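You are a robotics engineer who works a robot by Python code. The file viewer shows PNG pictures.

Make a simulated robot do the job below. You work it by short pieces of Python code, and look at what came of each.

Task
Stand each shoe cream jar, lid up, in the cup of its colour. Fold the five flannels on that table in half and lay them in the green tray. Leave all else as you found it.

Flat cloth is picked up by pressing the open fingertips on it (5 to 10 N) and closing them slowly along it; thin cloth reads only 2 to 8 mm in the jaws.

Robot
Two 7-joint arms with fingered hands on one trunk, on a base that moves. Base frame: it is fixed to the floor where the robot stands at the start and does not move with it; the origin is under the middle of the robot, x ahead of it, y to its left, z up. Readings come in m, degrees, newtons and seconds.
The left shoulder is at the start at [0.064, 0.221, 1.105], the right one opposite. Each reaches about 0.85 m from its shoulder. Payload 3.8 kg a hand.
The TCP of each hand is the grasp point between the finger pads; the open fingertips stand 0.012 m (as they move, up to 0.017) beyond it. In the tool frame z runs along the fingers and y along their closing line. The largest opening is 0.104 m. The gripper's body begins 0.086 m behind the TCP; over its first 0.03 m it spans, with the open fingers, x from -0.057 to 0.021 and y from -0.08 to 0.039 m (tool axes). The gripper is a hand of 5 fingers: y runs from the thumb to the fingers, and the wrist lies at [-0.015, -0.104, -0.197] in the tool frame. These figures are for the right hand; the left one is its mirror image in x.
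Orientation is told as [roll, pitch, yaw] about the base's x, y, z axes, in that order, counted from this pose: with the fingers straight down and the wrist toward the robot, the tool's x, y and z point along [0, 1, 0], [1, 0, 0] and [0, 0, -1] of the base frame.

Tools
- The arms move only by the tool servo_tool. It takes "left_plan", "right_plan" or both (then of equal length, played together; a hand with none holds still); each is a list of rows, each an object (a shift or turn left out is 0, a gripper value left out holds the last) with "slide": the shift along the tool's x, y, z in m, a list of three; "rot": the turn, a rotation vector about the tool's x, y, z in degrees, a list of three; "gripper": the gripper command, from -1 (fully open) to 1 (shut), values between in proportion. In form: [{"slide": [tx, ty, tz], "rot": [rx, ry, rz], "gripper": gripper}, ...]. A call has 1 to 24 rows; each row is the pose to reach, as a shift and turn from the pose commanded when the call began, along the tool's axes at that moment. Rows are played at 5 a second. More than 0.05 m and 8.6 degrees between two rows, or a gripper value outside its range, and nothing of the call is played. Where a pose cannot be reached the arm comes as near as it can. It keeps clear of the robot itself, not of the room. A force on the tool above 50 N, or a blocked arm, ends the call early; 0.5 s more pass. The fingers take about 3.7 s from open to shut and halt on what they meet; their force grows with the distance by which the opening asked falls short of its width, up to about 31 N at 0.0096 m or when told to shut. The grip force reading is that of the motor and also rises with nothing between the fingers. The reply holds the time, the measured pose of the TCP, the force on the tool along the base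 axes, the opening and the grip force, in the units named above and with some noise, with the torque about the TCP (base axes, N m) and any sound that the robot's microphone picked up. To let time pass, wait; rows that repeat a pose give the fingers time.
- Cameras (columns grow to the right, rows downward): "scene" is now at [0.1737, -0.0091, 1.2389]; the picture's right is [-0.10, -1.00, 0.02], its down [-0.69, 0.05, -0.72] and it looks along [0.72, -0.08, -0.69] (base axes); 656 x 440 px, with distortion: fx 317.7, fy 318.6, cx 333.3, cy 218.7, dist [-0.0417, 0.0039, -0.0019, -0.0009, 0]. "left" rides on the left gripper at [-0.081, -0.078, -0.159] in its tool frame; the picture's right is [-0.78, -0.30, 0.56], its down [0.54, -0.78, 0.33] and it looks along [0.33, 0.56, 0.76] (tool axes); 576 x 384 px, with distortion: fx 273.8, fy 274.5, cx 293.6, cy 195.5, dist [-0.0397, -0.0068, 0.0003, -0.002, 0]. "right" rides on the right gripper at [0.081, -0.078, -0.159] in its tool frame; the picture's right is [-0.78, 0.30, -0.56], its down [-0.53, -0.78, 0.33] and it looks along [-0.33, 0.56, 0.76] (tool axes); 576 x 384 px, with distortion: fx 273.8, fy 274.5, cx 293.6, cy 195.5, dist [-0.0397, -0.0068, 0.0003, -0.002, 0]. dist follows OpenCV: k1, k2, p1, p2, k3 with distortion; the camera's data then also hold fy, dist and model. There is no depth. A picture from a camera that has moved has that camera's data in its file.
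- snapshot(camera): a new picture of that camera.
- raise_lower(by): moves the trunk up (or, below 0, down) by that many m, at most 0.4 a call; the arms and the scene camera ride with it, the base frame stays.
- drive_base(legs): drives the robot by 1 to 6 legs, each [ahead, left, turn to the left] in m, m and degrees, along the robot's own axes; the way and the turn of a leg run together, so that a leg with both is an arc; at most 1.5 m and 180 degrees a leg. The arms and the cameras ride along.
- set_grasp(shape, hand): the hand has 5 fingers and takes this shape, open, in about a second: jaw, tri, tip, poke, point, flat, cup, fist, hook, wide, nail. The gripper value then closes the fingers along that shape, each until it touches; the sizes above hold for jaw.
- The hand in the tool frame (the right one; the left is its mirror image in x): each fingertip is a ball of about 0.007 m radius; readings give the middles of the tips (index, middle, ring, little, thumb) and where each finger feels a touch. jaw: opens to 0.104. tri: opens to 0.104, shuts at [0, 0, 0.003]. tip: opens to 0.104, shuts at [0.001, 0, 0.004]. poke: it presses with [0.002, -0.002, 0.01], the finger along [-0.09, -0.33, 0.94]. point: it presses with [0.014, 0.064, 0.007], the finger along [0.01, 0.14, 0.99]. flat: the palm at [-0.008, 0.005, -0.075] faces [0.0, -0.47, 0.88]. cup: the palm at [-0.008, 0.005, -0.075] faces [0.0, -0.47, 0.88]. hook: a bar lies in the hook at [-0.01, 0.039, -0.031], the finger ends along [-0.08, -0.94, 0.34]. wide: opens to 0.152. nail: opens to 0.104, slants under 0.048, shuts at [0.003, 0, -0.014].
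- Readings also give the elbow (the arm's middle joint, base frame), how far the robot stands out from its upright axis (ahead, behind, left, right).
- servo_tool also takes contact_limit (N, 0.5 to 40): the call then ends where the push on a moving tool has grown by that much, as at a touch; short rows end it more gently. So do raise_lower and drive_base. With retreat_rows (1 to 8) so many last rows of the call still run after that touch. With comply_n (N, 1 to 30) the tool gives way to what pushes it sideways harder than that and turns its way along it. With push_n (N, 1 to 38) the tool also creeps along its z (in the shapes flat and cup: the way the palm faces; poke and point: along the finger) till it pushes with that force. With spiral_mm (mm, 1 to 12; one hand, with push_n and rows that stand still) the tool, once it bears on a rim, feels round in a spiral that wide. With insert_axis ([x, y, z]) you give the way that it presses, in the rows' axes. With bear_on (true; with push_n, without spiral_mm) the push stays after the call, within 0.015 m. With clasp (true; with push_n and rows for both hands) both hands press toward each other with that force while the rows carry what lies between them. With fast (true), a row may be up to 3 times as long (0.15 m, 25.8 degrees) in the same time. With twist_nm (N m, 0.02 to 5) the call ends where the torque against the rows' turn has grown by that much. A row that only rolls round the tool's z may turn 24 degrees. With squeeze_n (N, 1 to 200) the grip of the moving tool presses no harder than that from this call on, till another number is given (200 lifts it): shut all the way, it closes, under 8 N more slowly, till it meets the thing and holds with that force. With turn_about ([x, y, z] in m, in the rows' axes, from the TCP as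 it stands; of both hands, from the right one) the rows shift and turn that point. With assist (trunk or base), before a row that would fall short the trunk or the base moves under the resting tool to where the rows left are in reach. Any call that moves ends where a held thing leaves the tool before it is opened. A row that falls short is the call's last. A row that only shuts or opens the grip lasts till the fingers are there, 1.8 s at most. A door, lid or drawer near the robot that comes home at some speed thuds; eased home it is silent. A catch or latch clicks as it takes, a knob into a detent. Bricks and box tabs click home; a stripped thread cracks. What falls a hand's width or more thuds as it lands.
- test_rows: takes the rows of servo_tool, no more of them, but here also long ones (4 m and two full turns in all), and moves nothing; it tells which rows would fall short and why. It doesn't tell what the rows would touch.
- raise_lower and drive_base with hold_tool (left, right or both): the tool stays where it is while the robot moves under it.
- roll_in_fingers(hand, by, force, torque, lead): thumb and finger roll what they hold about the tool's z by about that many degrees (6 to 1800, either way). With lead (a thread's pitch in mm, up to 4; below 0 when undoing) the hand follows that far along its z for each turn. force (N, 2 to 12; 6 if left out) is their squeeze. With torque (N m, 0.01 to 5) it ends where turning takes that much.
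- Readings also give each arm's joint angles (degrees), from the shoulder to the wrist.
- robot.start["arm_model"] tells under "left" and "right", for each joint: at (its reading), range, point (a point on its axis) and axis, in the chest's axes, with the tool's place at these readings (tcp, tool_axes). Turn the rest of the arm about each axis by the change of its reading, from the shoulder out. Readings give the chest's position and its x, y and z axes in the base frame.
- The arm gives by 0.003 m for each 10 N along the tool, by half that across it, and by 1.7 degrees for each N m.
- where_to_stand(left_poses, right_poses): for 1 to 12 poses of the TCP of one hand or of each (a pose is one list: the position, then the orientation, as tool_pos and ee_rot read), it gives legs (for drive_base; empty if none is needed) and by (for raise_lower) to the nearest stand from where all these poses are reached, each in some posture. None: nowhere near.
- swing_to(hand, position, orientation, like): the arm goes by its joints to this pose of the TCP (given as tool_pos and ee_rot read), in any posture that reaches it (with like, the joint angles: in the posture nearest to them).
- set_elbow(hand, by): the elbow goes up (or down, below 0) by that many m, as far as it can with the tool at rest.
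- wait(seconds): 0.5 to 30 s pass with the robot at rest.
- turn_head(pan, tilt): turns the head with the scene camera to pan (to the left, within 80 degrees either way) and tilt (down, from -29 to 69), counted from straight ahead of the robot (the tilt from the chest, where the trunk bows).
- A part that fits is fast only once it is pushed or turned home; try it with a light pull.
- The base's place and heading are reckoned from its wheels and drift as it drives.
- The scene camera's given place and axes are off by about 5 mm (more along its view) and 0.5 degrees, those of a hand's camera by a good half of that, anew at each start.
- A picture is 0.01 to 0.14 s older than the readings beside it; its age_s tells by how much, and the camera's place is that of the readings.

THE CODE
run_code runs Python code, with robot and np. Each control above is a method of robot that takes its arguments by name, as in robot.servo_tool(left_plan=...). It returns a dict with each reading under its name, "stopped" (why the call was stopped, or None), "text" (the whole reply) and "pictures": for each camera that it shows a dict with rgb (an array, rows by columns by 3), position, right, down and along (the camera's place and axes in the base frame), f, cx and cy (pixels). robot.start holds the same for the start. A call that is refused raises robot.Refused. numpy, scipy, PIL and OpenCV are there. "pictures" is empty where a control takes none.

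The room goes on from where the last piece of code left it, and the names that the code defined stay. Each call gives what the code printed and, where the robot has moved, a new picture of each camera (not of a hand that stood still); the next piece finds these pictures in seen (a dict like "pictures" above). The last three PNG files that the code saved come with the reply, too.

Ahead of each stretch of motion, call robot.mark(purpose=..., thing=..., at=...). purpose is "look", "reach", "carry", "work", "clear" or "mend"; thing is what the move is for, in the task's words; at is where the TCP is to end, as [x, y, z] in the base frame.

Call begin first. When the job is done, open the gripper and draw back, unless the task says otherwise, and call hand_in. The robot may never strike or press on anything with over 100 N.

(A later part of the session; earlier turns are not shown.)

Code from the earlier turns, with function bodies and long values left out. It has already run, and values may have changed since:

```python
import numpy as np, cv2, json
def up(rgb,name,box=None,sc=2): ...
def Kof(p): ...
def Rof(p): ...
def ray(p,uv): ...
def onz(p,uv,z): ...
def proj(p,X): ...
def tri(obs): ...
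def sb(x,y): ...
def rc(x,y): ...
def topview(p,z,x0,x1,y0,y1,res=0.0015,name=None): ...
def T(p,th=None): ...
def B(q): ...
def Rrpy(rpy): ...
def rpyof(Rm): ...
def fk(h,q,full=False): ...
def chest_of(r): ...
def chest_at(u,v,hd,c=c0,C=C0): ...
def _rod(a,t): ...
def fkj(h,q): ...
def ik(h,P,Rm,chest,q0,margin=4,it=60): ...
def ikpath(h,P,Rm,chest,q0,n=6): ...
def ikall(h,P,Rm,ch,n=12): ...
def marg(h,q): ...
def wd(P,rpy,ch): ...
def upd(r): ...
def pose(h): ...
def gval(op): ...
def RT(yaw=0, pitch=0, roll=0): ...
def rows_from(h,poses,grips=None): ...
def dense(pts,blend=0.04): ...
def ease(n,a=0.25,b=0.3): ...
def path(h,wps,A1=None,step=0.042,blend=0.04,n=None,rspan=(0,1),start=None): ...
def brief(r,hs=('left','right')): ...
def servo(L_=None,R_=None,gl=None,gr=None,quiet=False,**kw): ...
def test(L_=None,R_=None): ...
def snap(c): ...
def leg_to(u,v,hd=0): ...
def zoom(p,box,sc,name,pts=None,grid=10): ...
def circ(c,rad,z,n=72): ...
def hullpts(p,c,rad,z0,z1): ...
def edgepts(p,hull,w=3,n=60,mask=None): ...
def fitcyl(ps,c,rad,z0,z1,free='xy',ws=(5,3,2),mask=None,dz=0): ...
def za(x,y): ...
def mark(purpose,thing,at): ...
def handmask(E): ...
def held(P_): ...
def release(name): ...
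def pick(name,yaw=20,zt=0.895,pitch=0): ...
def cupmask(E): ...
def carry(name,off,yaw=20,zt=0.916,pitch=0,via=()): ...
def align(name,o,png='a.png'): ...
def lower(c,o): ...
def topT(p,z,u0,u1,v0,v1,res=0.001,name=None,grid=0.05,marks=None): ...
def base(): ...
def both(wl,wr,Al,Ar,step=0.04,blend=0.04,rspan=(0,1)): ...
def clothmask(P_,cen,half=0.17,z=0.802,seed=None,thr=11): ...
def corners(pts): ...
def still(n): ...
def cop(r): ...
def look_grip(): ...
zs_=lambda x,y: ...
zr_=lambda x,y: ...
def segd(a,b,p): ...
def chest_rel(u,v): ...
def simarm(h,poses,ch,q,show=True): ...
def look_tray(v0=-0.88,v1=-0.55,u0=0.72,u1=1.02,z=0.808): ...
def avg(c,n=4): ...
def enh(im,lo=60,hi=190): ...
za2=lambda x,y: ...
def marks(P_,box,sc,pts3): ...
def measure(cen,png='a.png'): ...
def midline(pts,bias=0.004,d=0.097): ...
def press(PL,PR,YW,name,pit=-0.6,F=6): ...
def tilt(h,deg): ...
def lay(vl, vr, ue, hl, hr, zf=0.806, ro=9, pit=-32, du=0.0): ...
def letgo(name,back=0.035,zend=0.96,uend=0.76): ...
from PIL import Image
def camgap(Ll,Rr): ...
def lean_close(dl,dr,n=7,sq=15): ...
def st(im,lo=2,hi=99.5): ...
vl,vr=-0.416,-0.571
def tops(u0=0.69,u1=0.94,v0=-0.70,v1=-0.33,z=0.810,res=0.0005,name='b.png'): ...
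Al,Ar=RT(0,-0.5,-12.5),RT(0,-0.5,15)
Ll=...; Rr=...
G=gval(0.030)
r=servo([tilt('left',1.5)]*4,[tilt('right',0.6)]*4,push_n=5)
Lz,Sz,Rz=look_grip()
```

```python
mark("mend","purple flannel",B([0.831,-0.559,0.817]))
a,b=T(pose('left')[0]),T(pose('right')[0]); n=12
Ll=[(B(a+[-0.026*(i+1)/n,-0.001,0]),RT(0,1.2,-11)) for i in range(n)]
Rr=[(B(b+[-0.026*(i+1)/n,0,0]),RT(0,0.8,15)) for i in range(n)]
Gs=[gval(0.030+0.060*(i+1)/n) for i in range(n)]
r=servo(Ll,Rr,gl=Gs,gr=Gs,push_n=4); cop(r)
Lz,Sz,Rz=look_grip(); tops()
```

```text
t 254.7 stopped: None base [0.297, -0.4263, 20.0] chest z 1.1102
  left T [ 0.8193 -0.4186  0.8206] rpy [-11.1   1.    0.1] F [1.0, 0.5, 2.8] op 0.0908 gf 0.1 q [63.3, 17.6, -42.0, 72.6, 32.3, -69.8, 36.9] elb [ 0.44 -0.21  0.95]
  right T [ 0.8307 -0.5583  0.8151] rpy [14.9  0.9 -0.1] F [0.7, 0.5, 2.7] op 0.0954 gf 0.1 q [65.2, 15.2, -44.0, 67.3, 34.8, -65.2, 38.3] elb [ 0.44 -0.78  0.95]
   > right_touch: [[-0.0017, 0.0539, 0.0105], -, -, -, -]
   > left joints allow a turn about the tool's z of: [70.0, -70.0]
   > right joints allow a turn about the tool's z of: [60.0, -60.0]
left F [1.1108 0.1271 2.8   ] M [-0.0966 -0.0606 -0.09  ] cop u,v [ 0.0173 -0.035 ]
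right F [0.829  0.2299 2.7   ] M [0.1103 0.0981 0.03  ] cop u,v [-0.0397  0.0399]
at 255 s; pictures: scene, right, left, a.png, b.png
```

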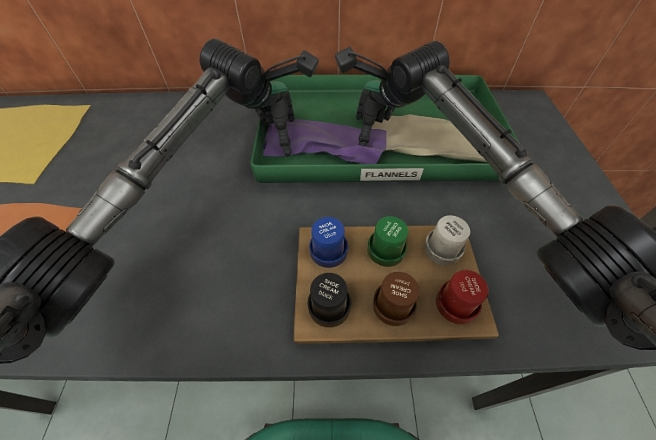

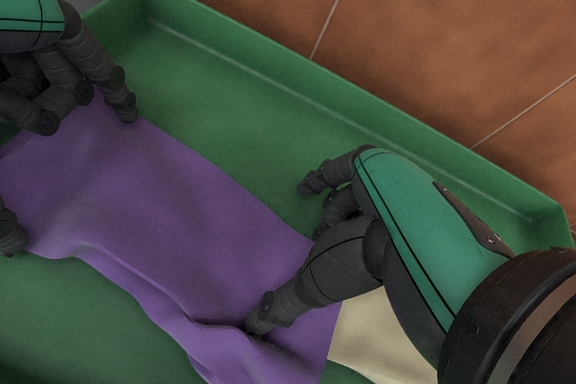

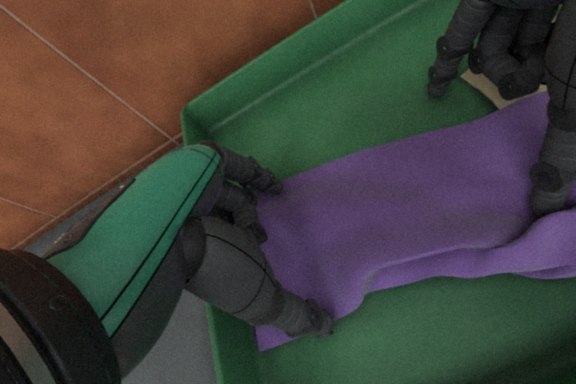

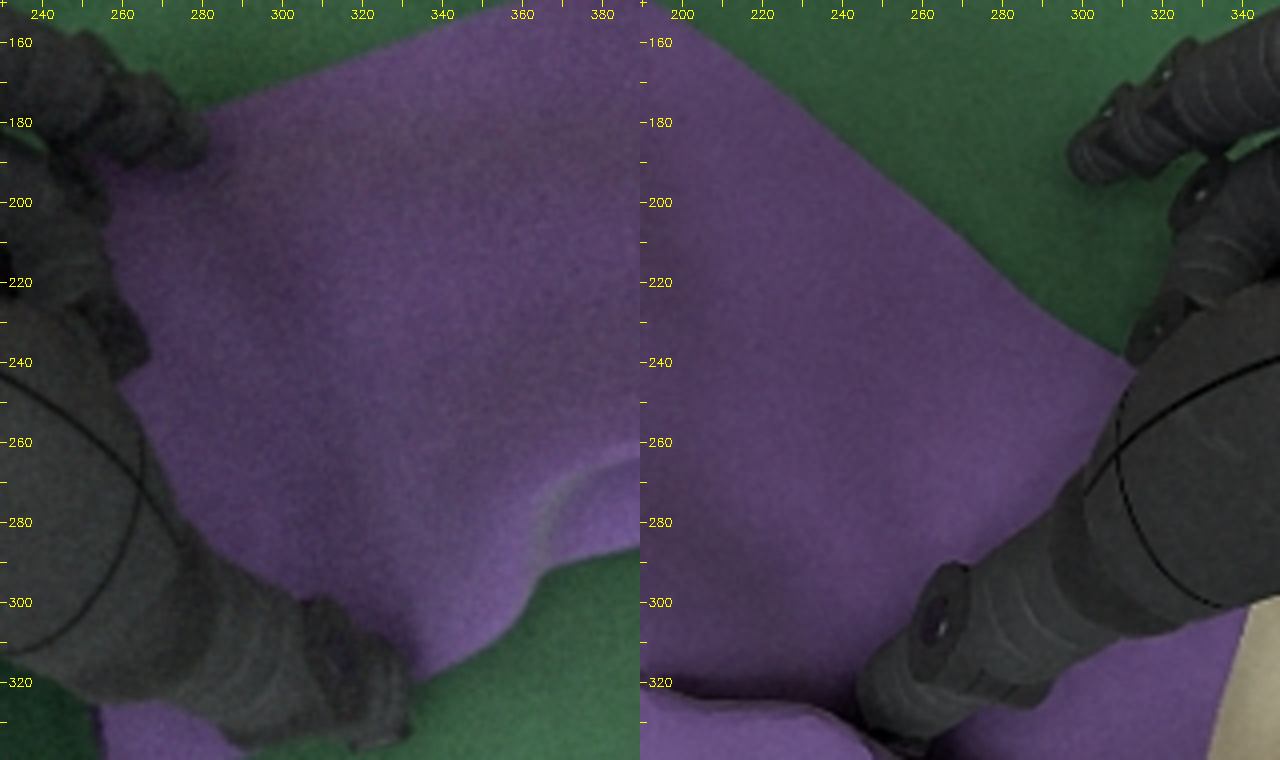

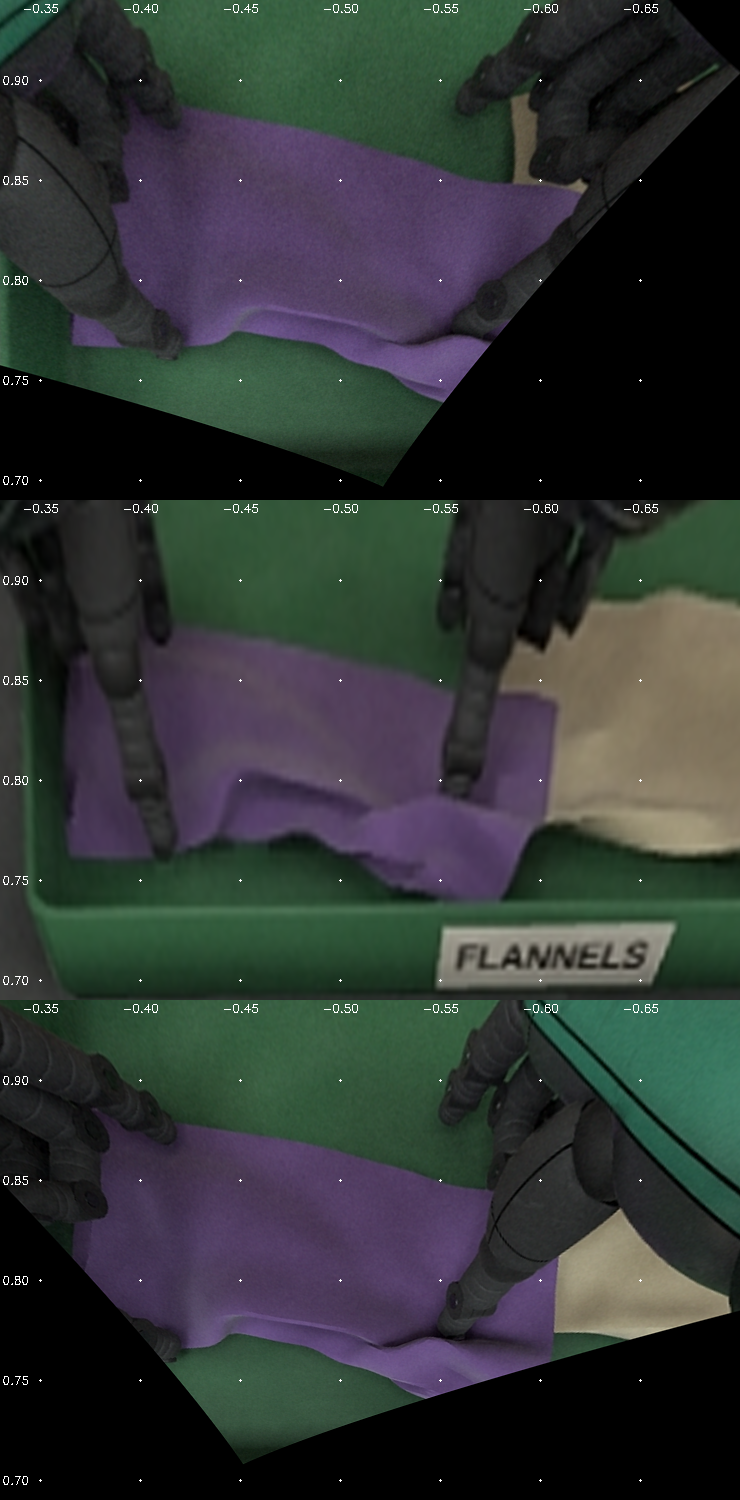

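```python
a,b=T(pose('left')[0]),T(pose('right')[0])
mark("clear","purple flannel",B([0.82,-0.60,0.90]))
Ll,Rr=both([B(a+[0,0,0.035]),B([0.81,-0.405,0.90])],[B(b+[0.003,0,0.035]),B([0.82,-0.60,0.90])],RT(0,-2,-9),RT(0,-2,9),step=0.022,blend=0.02,rspan=(0.3,1))
G=gval(0.04); n=len(Ll)
r=servo(Ll,Rr,gl=[None]*2+[G]*(n-2),gr=[None]*2+[G]*(n-2))
Lz,Sz,Rz=avg('left'),avg('scene'),avg('right'); tops(v0=-0.87,res=0.0006)
Image.fromarray(st(zoom(Sz,(245,90,515,180),5,None))).save('c.png')
```

```text
t 256.8 stopped: None base [0.297, -0.4263, 20.0] chest z 1.1099
  left T [ 0.8101 -0.4046  0.898 ] rpy [-8.9 -1.5  0.1] F [0.7, 0.2, -0.4] op 0.0461 gf 0.3 q [67.1, 20.5, -39.7, 81.6, 32.7, -79.3, 37.4] elb [ 0.44 -0.19  0.96]
  right T [ 0.8207 -0.5998  0.898 ] rpy [ 9.  -1.8 -0.2] F [0.0, -0.5, 0.2] op 0.0406 gf 0.0 q [69.3, 21.1, -42.0, 78.6, 34.5, -77.1, 37.7] elb [ 0.45 -0.81  0.97]
   > left joints allow a turn about the tool's z of: [80.0, -80.0]
   > right joints allow a turn about the tool's z of: [80.0, -80.0]
at 257 s; pictures: scene, right, left, b.png, c.png
```

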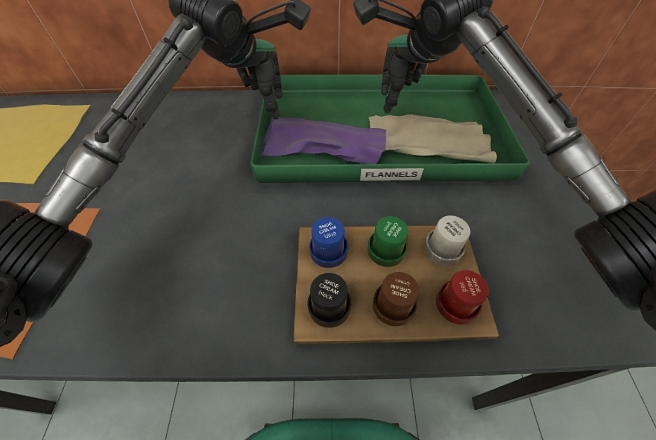

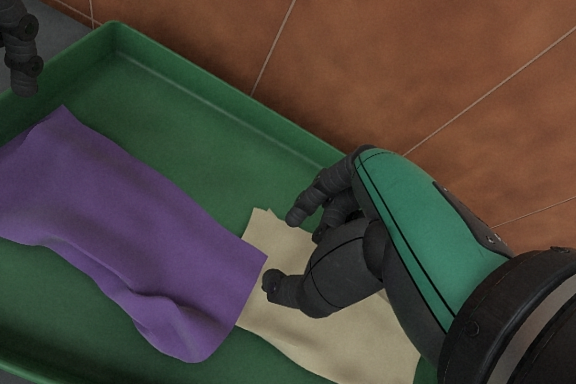

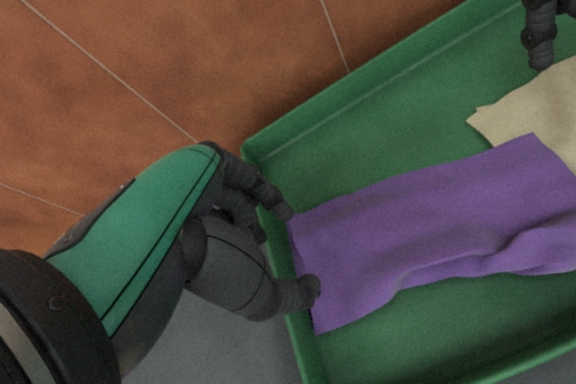

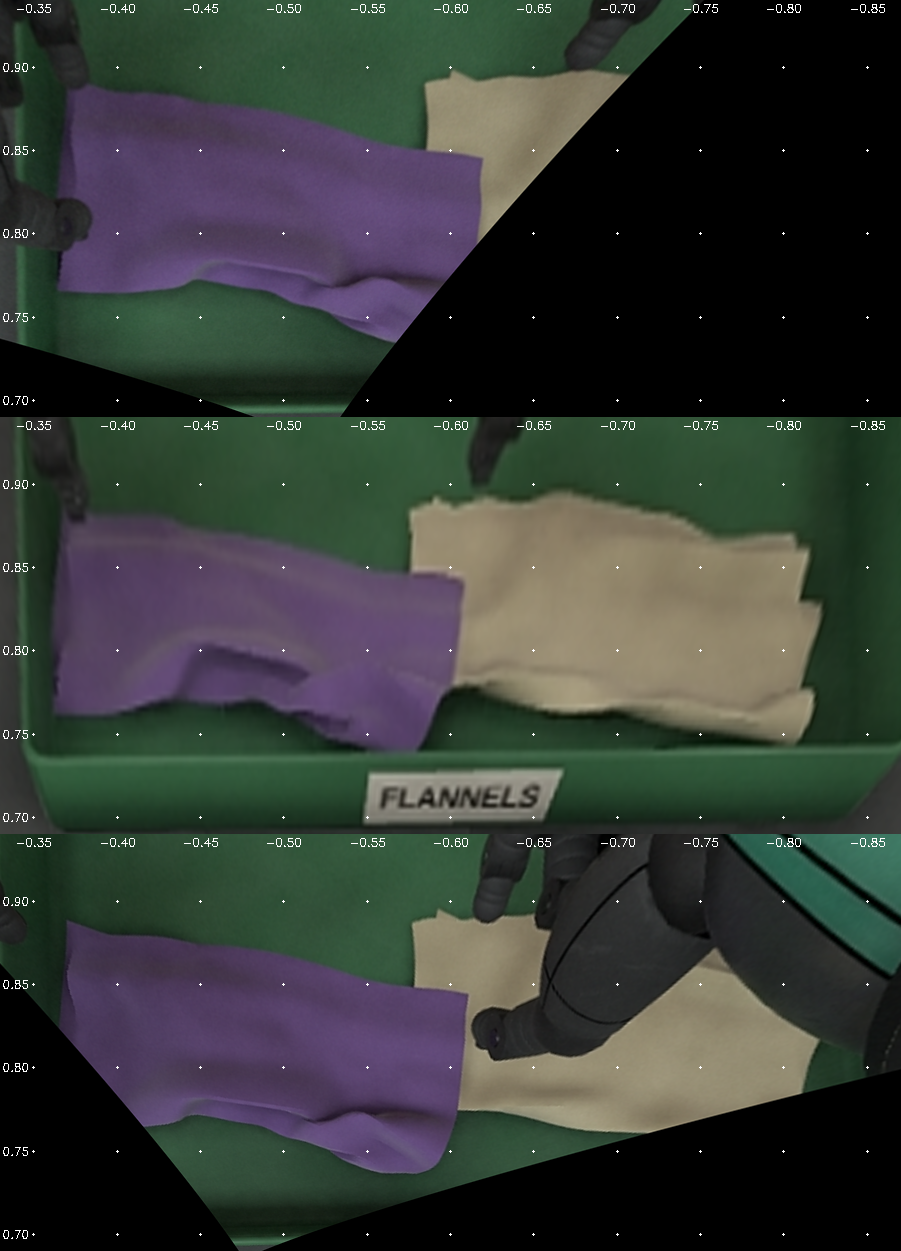

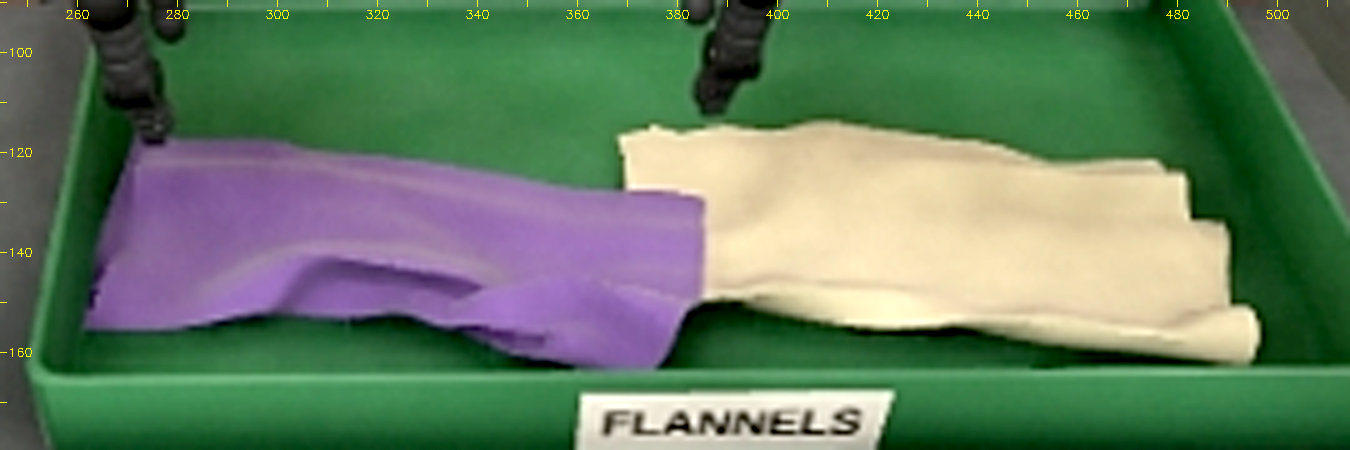

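```python
mark("mend","purple flannel",B([0.768,-0.606,0.817]))
Al,Ar=RT(0,0,-10),RT(35,3,8)
Ll,Rr=both([B([0.785,-0.417,0.86]),B([0.782,-0.418,0.824])],[B([0.757,-0.58,0.865]),B([0.754,-0.578,0.821])],Al,Ar,step=0.02,blend=0.02,rspan=(0,0.7))
print(len(Ll),np.round(camgap(Ll,Rr)[:,0],3))
tx=robot.test_rows(left_plan=rows_from('left',Ll),right_plan=rows_from('right',Rr))['text']; print(tx[:300])
if tx.startswith('every'):
    G=gval(0.012)
    servo(Ll,Rr,gl=[G]*len(Ll),gr=[G]*len(Ll),quiet=True)
    r=servo(*still(3),push_n=4); cop(r)
    Lz,Sz,Rz=look_grip()
```

```text
9 [0.085 0.087 0.091 0.097 0.104 0.11  0.108 0.108 0.108]
every row is in reach
left fingertips at the last pose, as now bent (base frame): [[0.904, -0.115, 0.82], [0.868, -0.11, 0.868], [0.859, -0.095, 0.873], [0.854, -0.084, 0.878], [0.85, -0.135, 0.821]]
right fingertips at the last pose, as now bent (base frame): [[0.918, -0.266, 0.817], [0.917, -0.295
t 260.2 stopped: None base [0.297, -0.4263, 20.0] chest z 1.1097
  left T [ 0.7823 -0.4182  0.8208] rpy [-10.    0.    0.1] F [0.4, 0.6, 3.7] op 0.0119 gf 0.1 q [57.5, 21.6, -41.4, 85.4, 29.2, -74.0, 41.0] elb [ 0.41 -0.19  0.93]
  right T [ 0.7532 -0.5778  0.8178] rpy [ 8.   2.7 35.2] F [0.4, -0.4, 2.7] op 0.0116 gf 0.0 q [61.6, 25.5, -43.5, 80.5, 56.6, -71.4, 1.8] elb [ 0.42 -0.83  0.95]
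   > left joints allow a turn about the tool's z of: [90.0, -90.0]
   > right joints allow a turn about the tool's z of: [120.0, -60.0]
left F [0.5814 0.4266 3.7   ] M [-0.0691  0.1316 -0.05  ] cop u,v [-0.0373 -0.0199]
right F [ 0.2387 -0.5128  2.7   ] M [ 0.0871 -0.0531 -0.01  ] cop u,v [0.0187 0.0343]
at 260 s; pictures: scene, right, left, a.png
```

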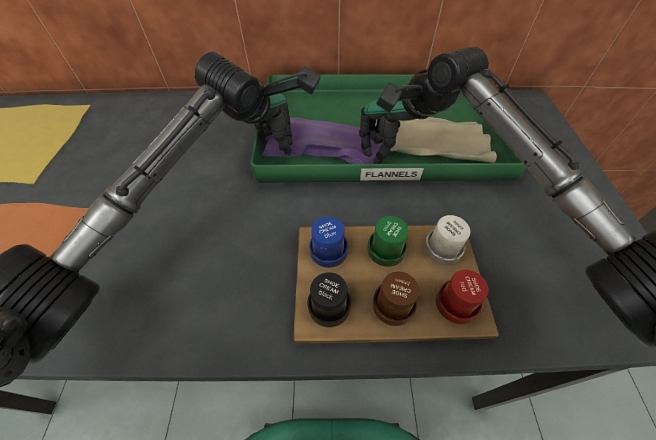

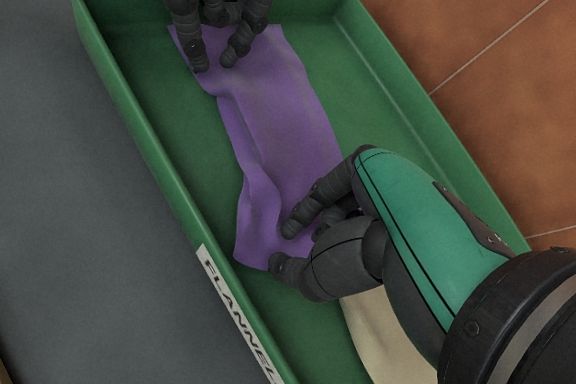

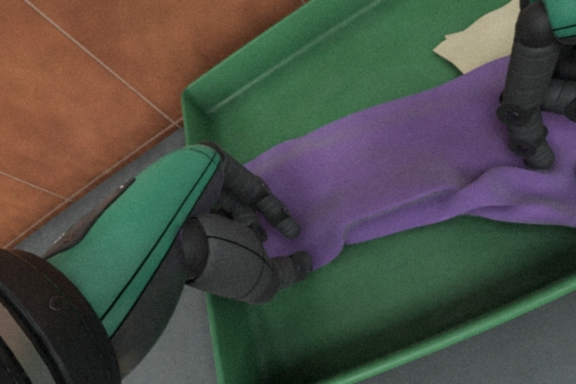

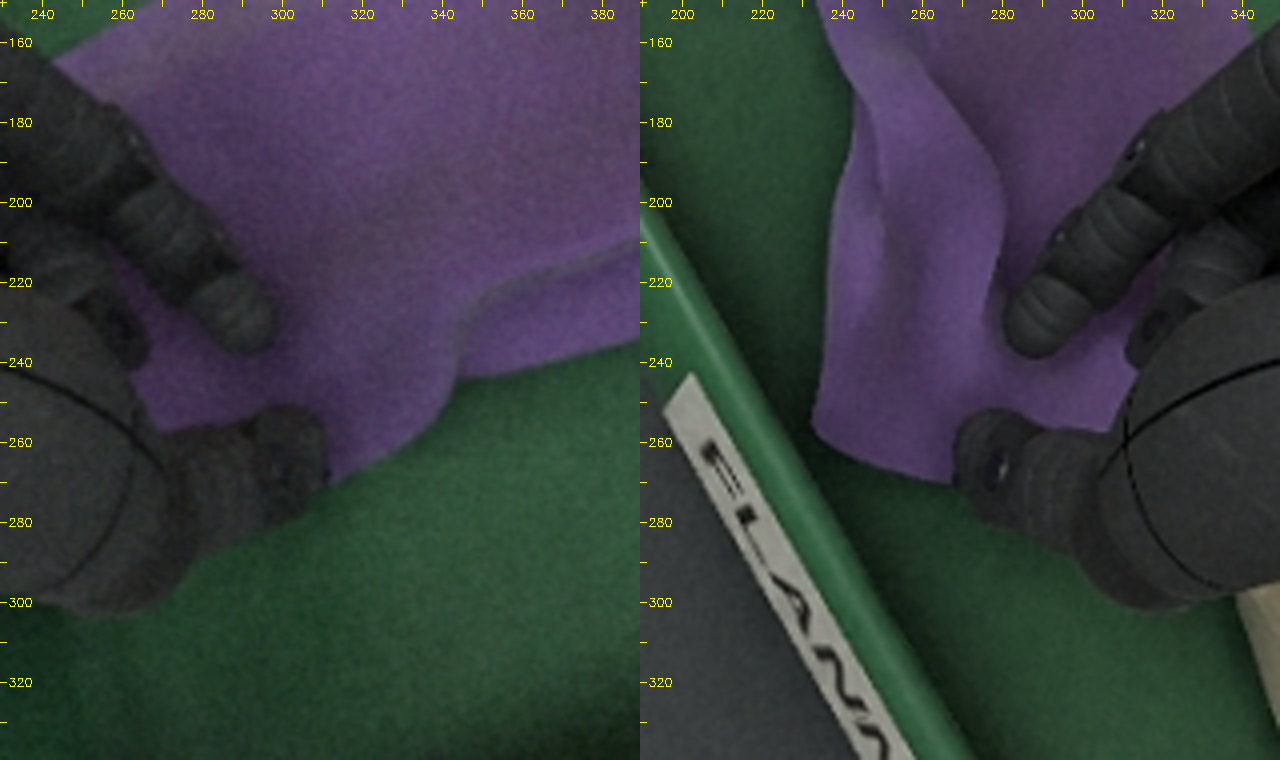

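```python
a,b=pose('left'),pose('right'); n=5
Rr=[(b[0]+B([-0.001*(i+1)/n,-0.02*(i+1)/n,0]),b[1]) for i in range(n)]
r=servo([a]*n,Rr,push_n=4); cop(r)
Lz,Sz,Rz=look_grip(); tops(v0=-0.87,res=0.0006)
```

```text
t 261.7 stopped: None base [0.297, -0.4263, 20.0] chest z 1.1096
  left T [ 0.7813 -0.4186  0.8201] rpy [-10.1  -0.1   0.1] F [0.4, -0.3, 3.7] op 0.0093 gf 1.4 q [57.3, 21.6, -41.4, 85.5, 29.1, -73.9, 41.1] elb [ 0.41 -0.19  0.93]
  right T [ 0.752  -0.596   0.8179] rpy [ 8.   2.5 35.3] F [-0.5, 1.3, 5.0] op 0.0119 gf 0.2 q [60.6, 27.7, -42.2, 81.3, 58.1, -71.4, 0.0] elb [ 0.42 -0.84  0.95]
   > left joints allow a turn about the tool's z of: [90.0, -90.0]
   > right joints allow a turn about the tool's z of: [130.0, -60.0]
left F [ 0.273  -0.4189  3.7   ] M [-0.0469  0.1342 -0.03  ] cop u,v [-0.0371 -0.0114]
right F [-0.0243  1.3926  5.    ] M [ 0.1162 -0.0317  0.04  ] cop u,v [0.0064 0.0202]
at 262 s; pictures: scene, right, a.png, b.png
```

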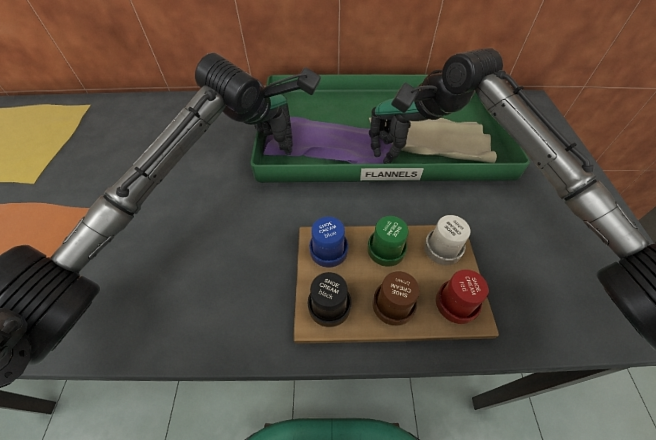

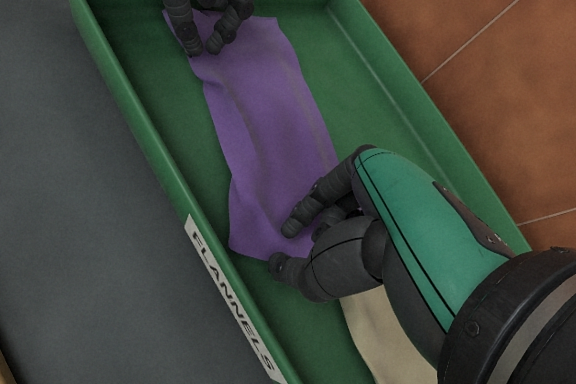

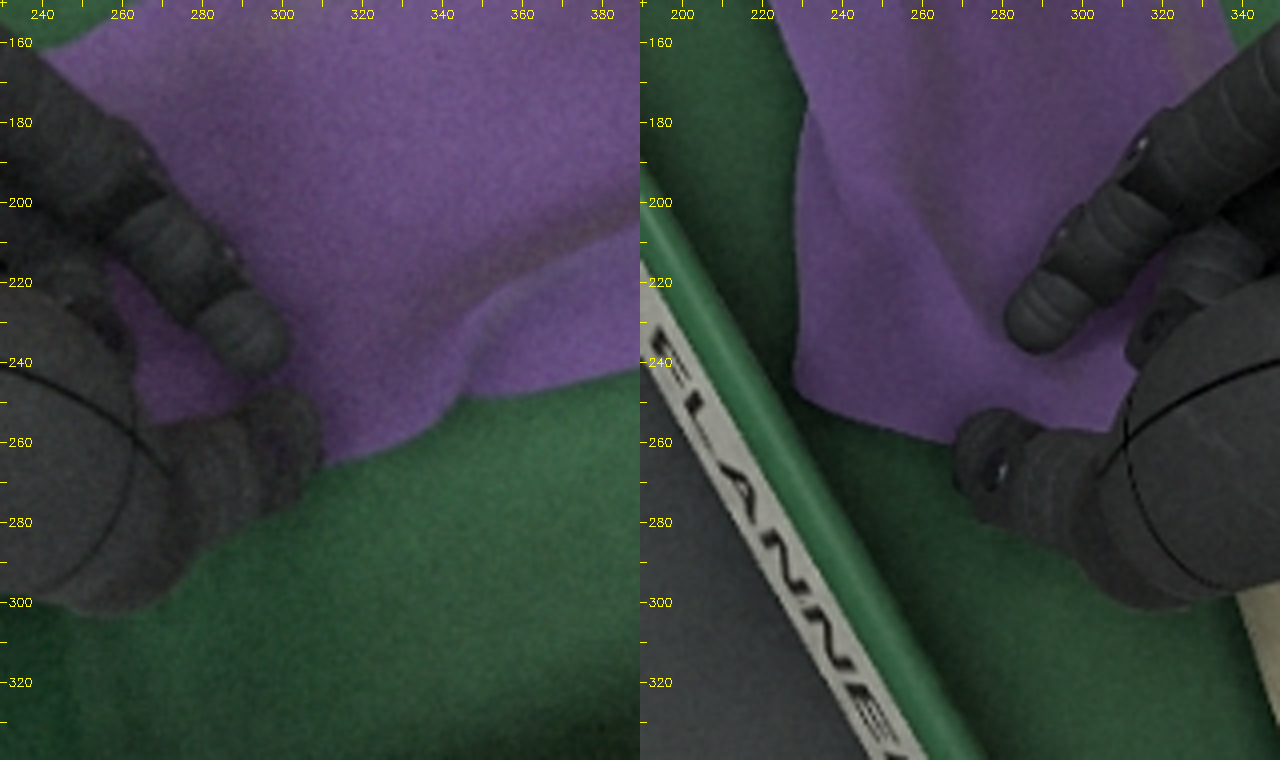

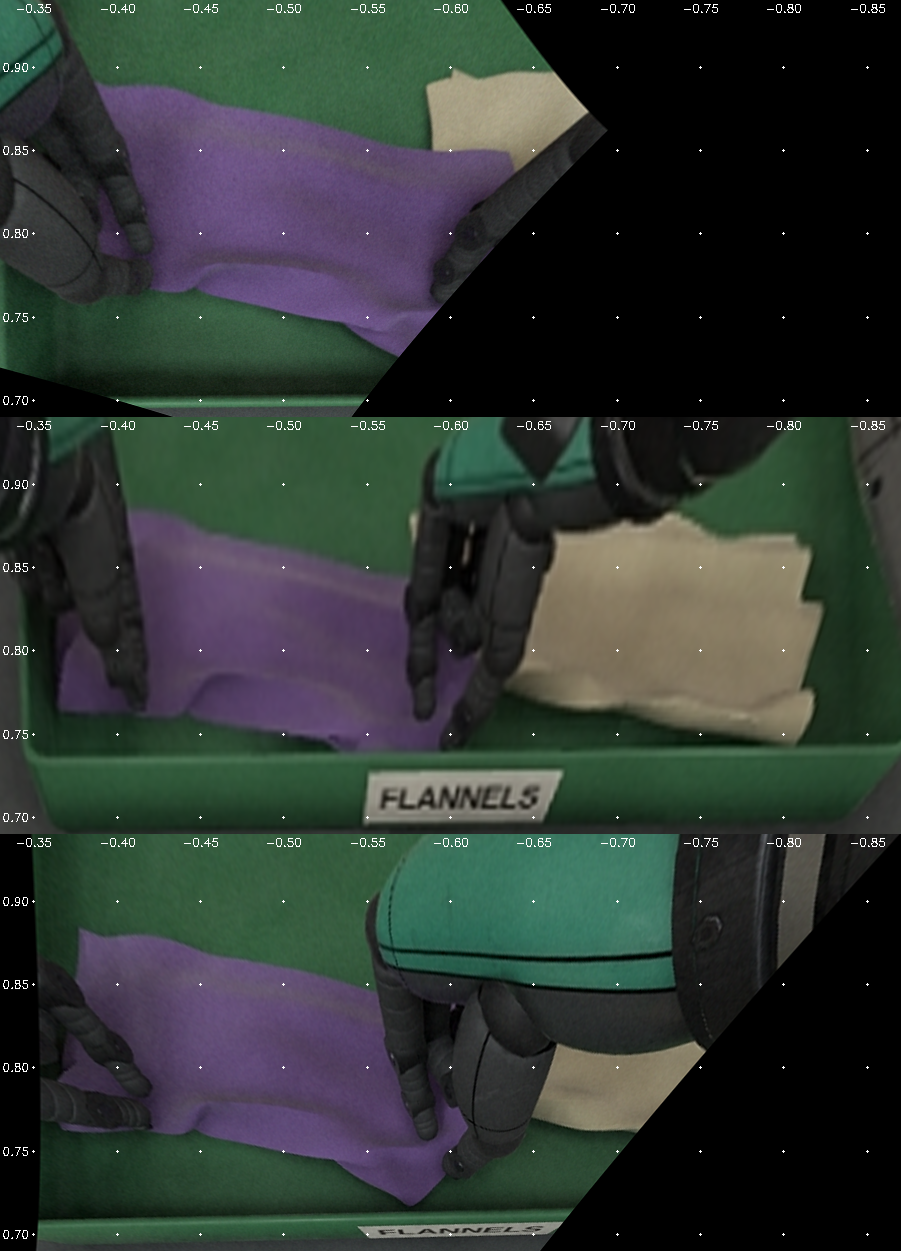

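```python
a,b=T(pose('left')[0]),T(pose('right')[0])
mark("mend","cream flannel",B([0.825,-0.775,0.885]))
Ll,Rr=both([B(a+[0,0,0.03]),B([0.78,-0.44,0.90]),B([0.77,-0.50,0.95])],[B(b+[0.002,0,0.035]),B([0.79,-0.68,0.885]),B([0.825,-0.775,0.885])],RT(0,-6,-8),RT(-5,0,3),step=0.035,blend=0.025,rspan=(0.15,1))
n=len(Ll); print(n,np.round(camgap(Ll,Rr)[:,0],3))
tx=robot.test_rows(left_plan=rows_from('left',Ll),right_plan=rows_from('right',Rr))['text']; print(tx[:100])
if tx.startswith('every'):
    r=servo(Ll,Rr,gl=[None]*2+[gval(0.042)]*(n-2),gr=[None]*2+[gval(0.05)]*(n-2))
    Lz,Sz,Rz=avg('left',6),avg('scene',6),avg('right',6); tops(v0=-0.87,res=0.0006)
    Image.fromarray(np.hstack([enh(zoom(Rz,(150,150,380,384),4,None),60,190)])).save('a.png')
```

```text
9 [0.126 0.129 0.132 0.135 0.139 0.146 0.156 0.165 0.17 ]
every row is in reach
left fingertips at the last pose, as now bent (base frame): [[0.903, -0.206, 0
t 264.3 stopped: None base [0.297, -0.4263, 20.0] chest z 1.1094
  left T [ 0.7705 -0.5004  0.948 ] rpy [-7.8 -5.7 -0.1] F [0.6, 0.5, -0.1] op 0.0412 gf 0.1 q [69.8, 11.2, -43.9, 89.0, 23.5, -88.6, 47.3] elb [ 0.46 -0.24  0.97]
  right T [ 0.825  -0.7765  0.883 ] rpy [ 2.7  0.2 -5.1] F [0.1, -0.5, 0.6] op 0.0496 gf 0.1 q [67.0, 35.8, -36.5, 75.9, 40.4, -75.7, 25.7] elb [ 0.42 -0.88  0.98]
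   > left joints allow a turn about the tool's z of: [110.0, -60.0]
   > right joints allow a turn about the tool's z of: [80.0, -70.0]
at 264 s; pictures: scene, right, left, b.png, a.png
```

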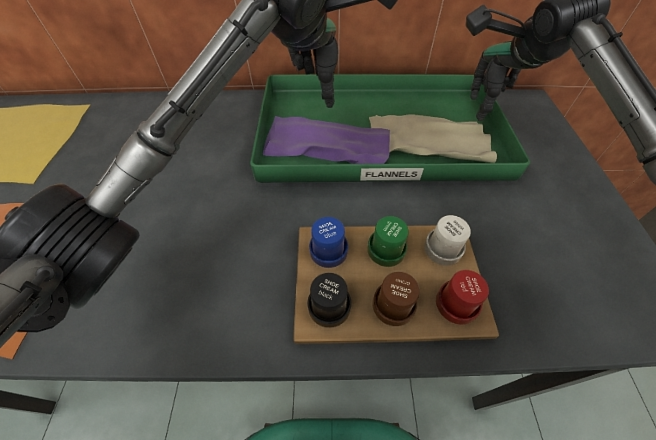

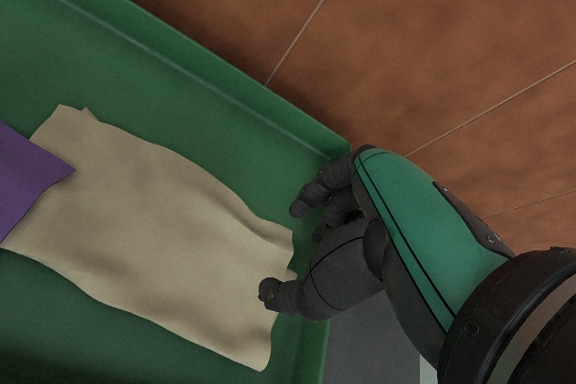

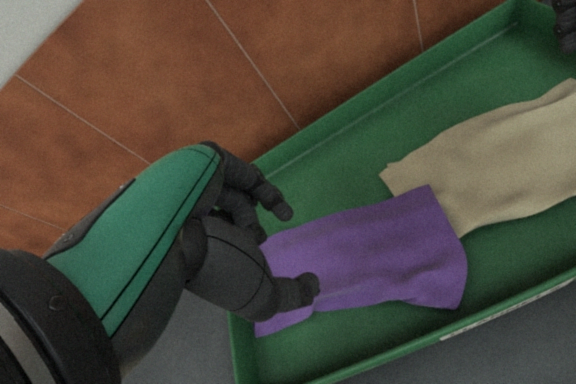

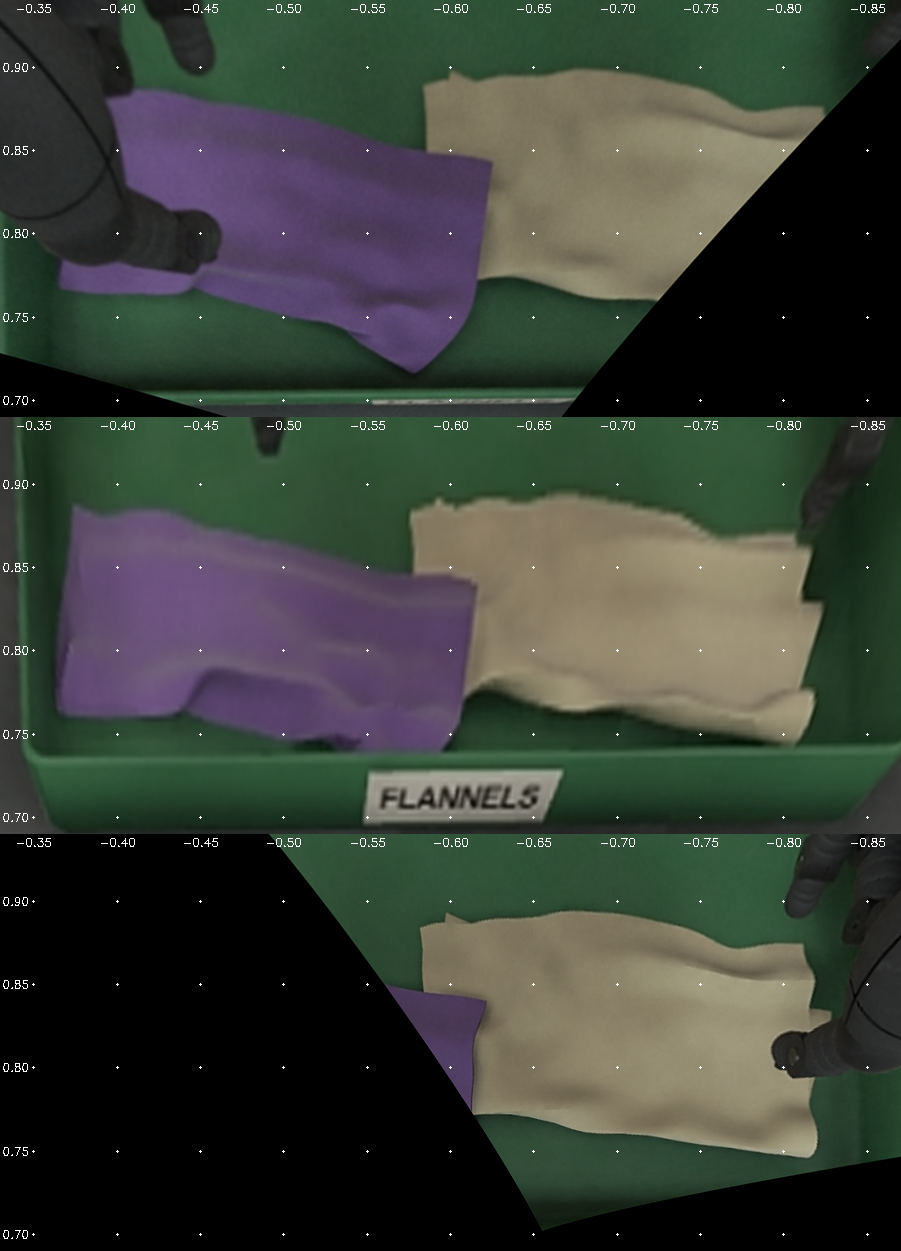

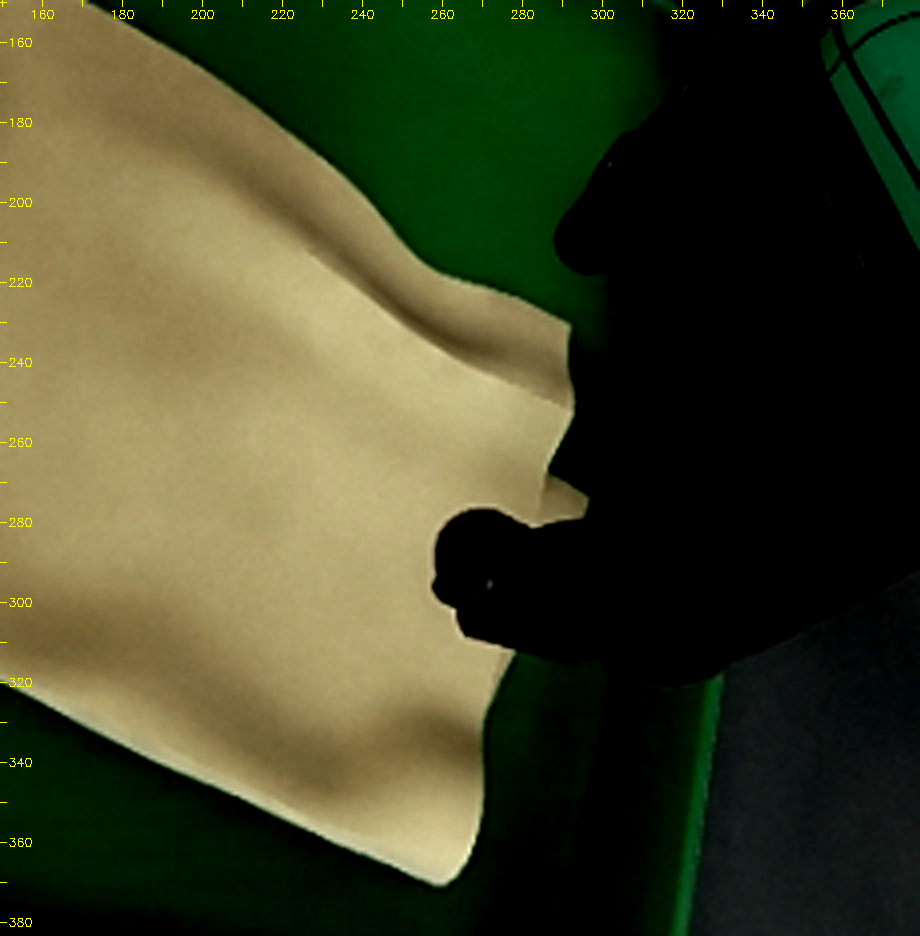

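```python
mark("mend","cream flannel",B([0.8455,-0.786,0.816]))
Rr=path('right',[B([0.844,-0.786,0.85]),B([0.845,-0.786,0.82])],RT(-5,4,2),step=0.02,blend=0.02,rspan=(0,0.7))
tx=robot.test_rows(right_plan=rows_from('right',Rr))['text']; print(tx[:100])
if tx.startswith('every'):
    servo(None,Rr,gr=[gval(0.031)]*len(Rr),quiet=True)
    r=servo(None,[pose('right')]*5,push_n=5); cop(r)
    Rz=avg('right',6); zoom(Rz,(190,170,370,384),5,'a.png');
```

```text
every row is in reach
right fingertips at the last pose, as now bent (base frame): [[1.094, -0.441, 
t 267.3 stopped: None base [0.297, -0.4263, 20.0] chest z 1.1097
  right T [ 0.8451 -0.7853  0.8177] rpy [ 2.1  3.7 -5. ] F [0.1, -1.1, 5.9] op 0.0302 gf 0.0 q [67.7, 30.1, -38.3, 60.8, 39.5, -68.8, 19.9] elb [ 0.43 -0.85  0.98]
   > right joints allow a turn about the tool's z of: [60.0, -40.0]
left F [ 0.829   0.2299 -0.1   ] M [-0.0383  0.0991 -0.04  ] cop u,v [1.0826 0.4088]
right F [-0.283  -1.0677  5.9   ] M [ 0.0853 -0.1163  0.02  ] cop u,v [0.0202 0.0165]
at 267 s; pictures: scene, right, a.png
```

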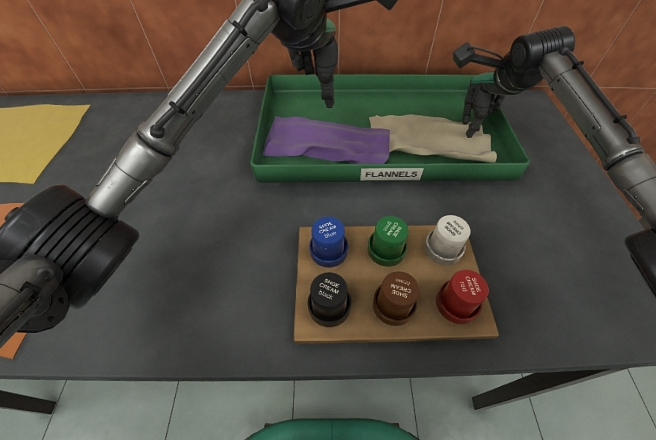

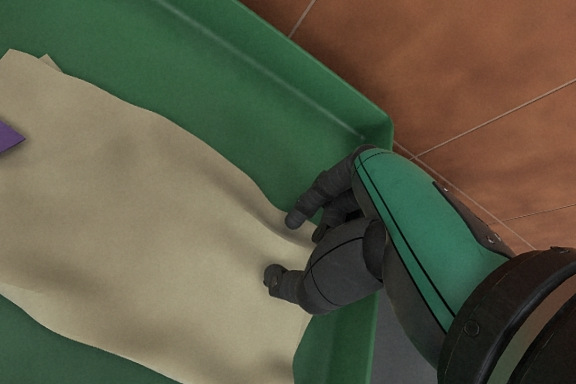

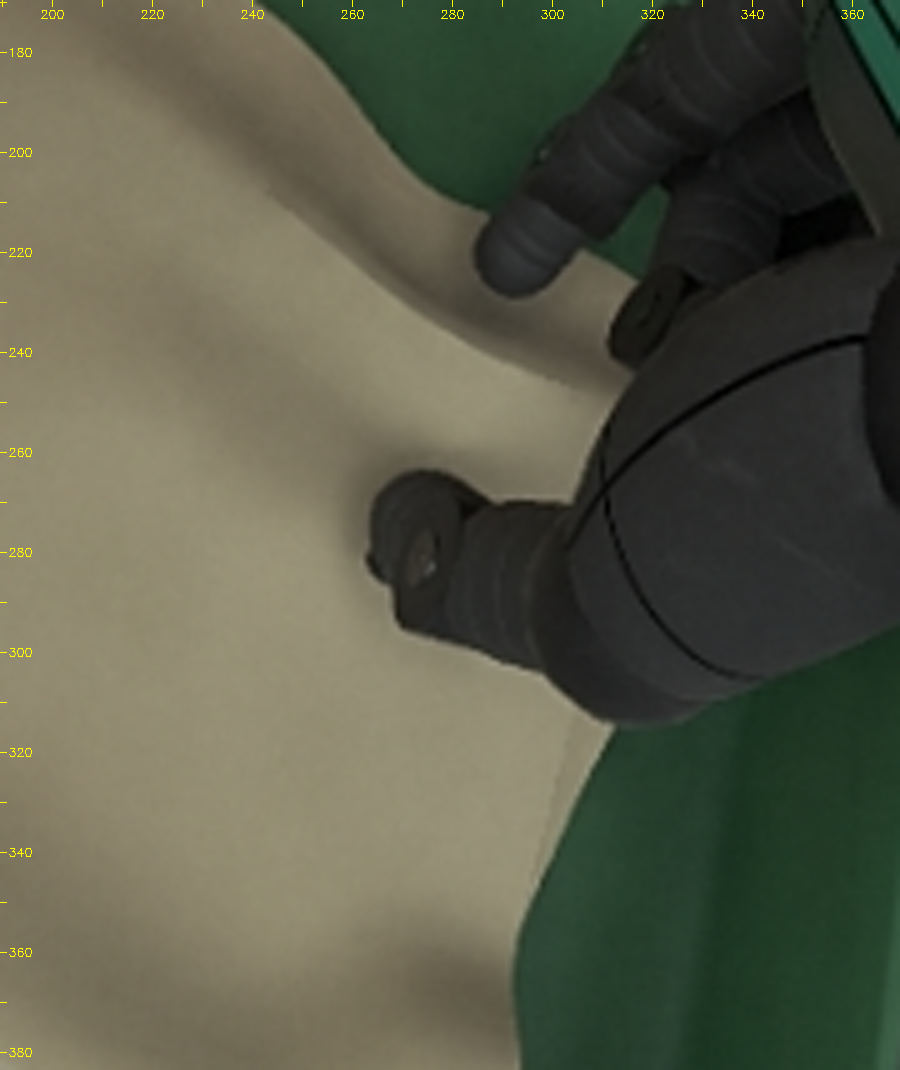

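```python
p,A=pose('right'); rv=A.T@B([0,1,0])*(-3.0)
rows=[{'slide':[float(x) for x in A.T@B([-s,0,-0.0015*min(1,s/0.006)])],'rot':[float(x) for x in rv*min(1,s/0.004)],'gripper':1} for s in (0.003,0.006,0.009,0.011,0.011,0.011,0.011)]
r=upd(robot.servo_tool(right_plan=rows,squeeze_n=15)); brief(r,['right']); cop(r)
Rz=avg('right',6); zoom(Rz,(190,170,370,384),5,'a.png');
```

```text
t 269.1 stopped: None base [0.297, -0.4263, 20.0] chest z 1.1097
  right T [ 0.834  -0.7853  0.8178] rpy [ 2.4  1.1 -5. ] F [0.3, -1.0, 6.0] op 0.0 gf 15.0 q [63.5, 33.4, -37.4, 68.4, 38.8, -67.8, 22.9] elb [ 0.41 -0.87  0.97]
   > right joints allow a turn about the tool's z of: [80.0, -60.0]
left F [ 0.8544  0.0077 -0.3   ] M [-0.0324  0.0863 -0.03  ] cop u,v [0.3191 0.1082]
right F [-0.0608 -1.0423  6.    ] M [0.1351 0.0785 0.04  ] cop u,v [-0.013   0.0244]
at 269 s; pictures: scene, right, a.png
```

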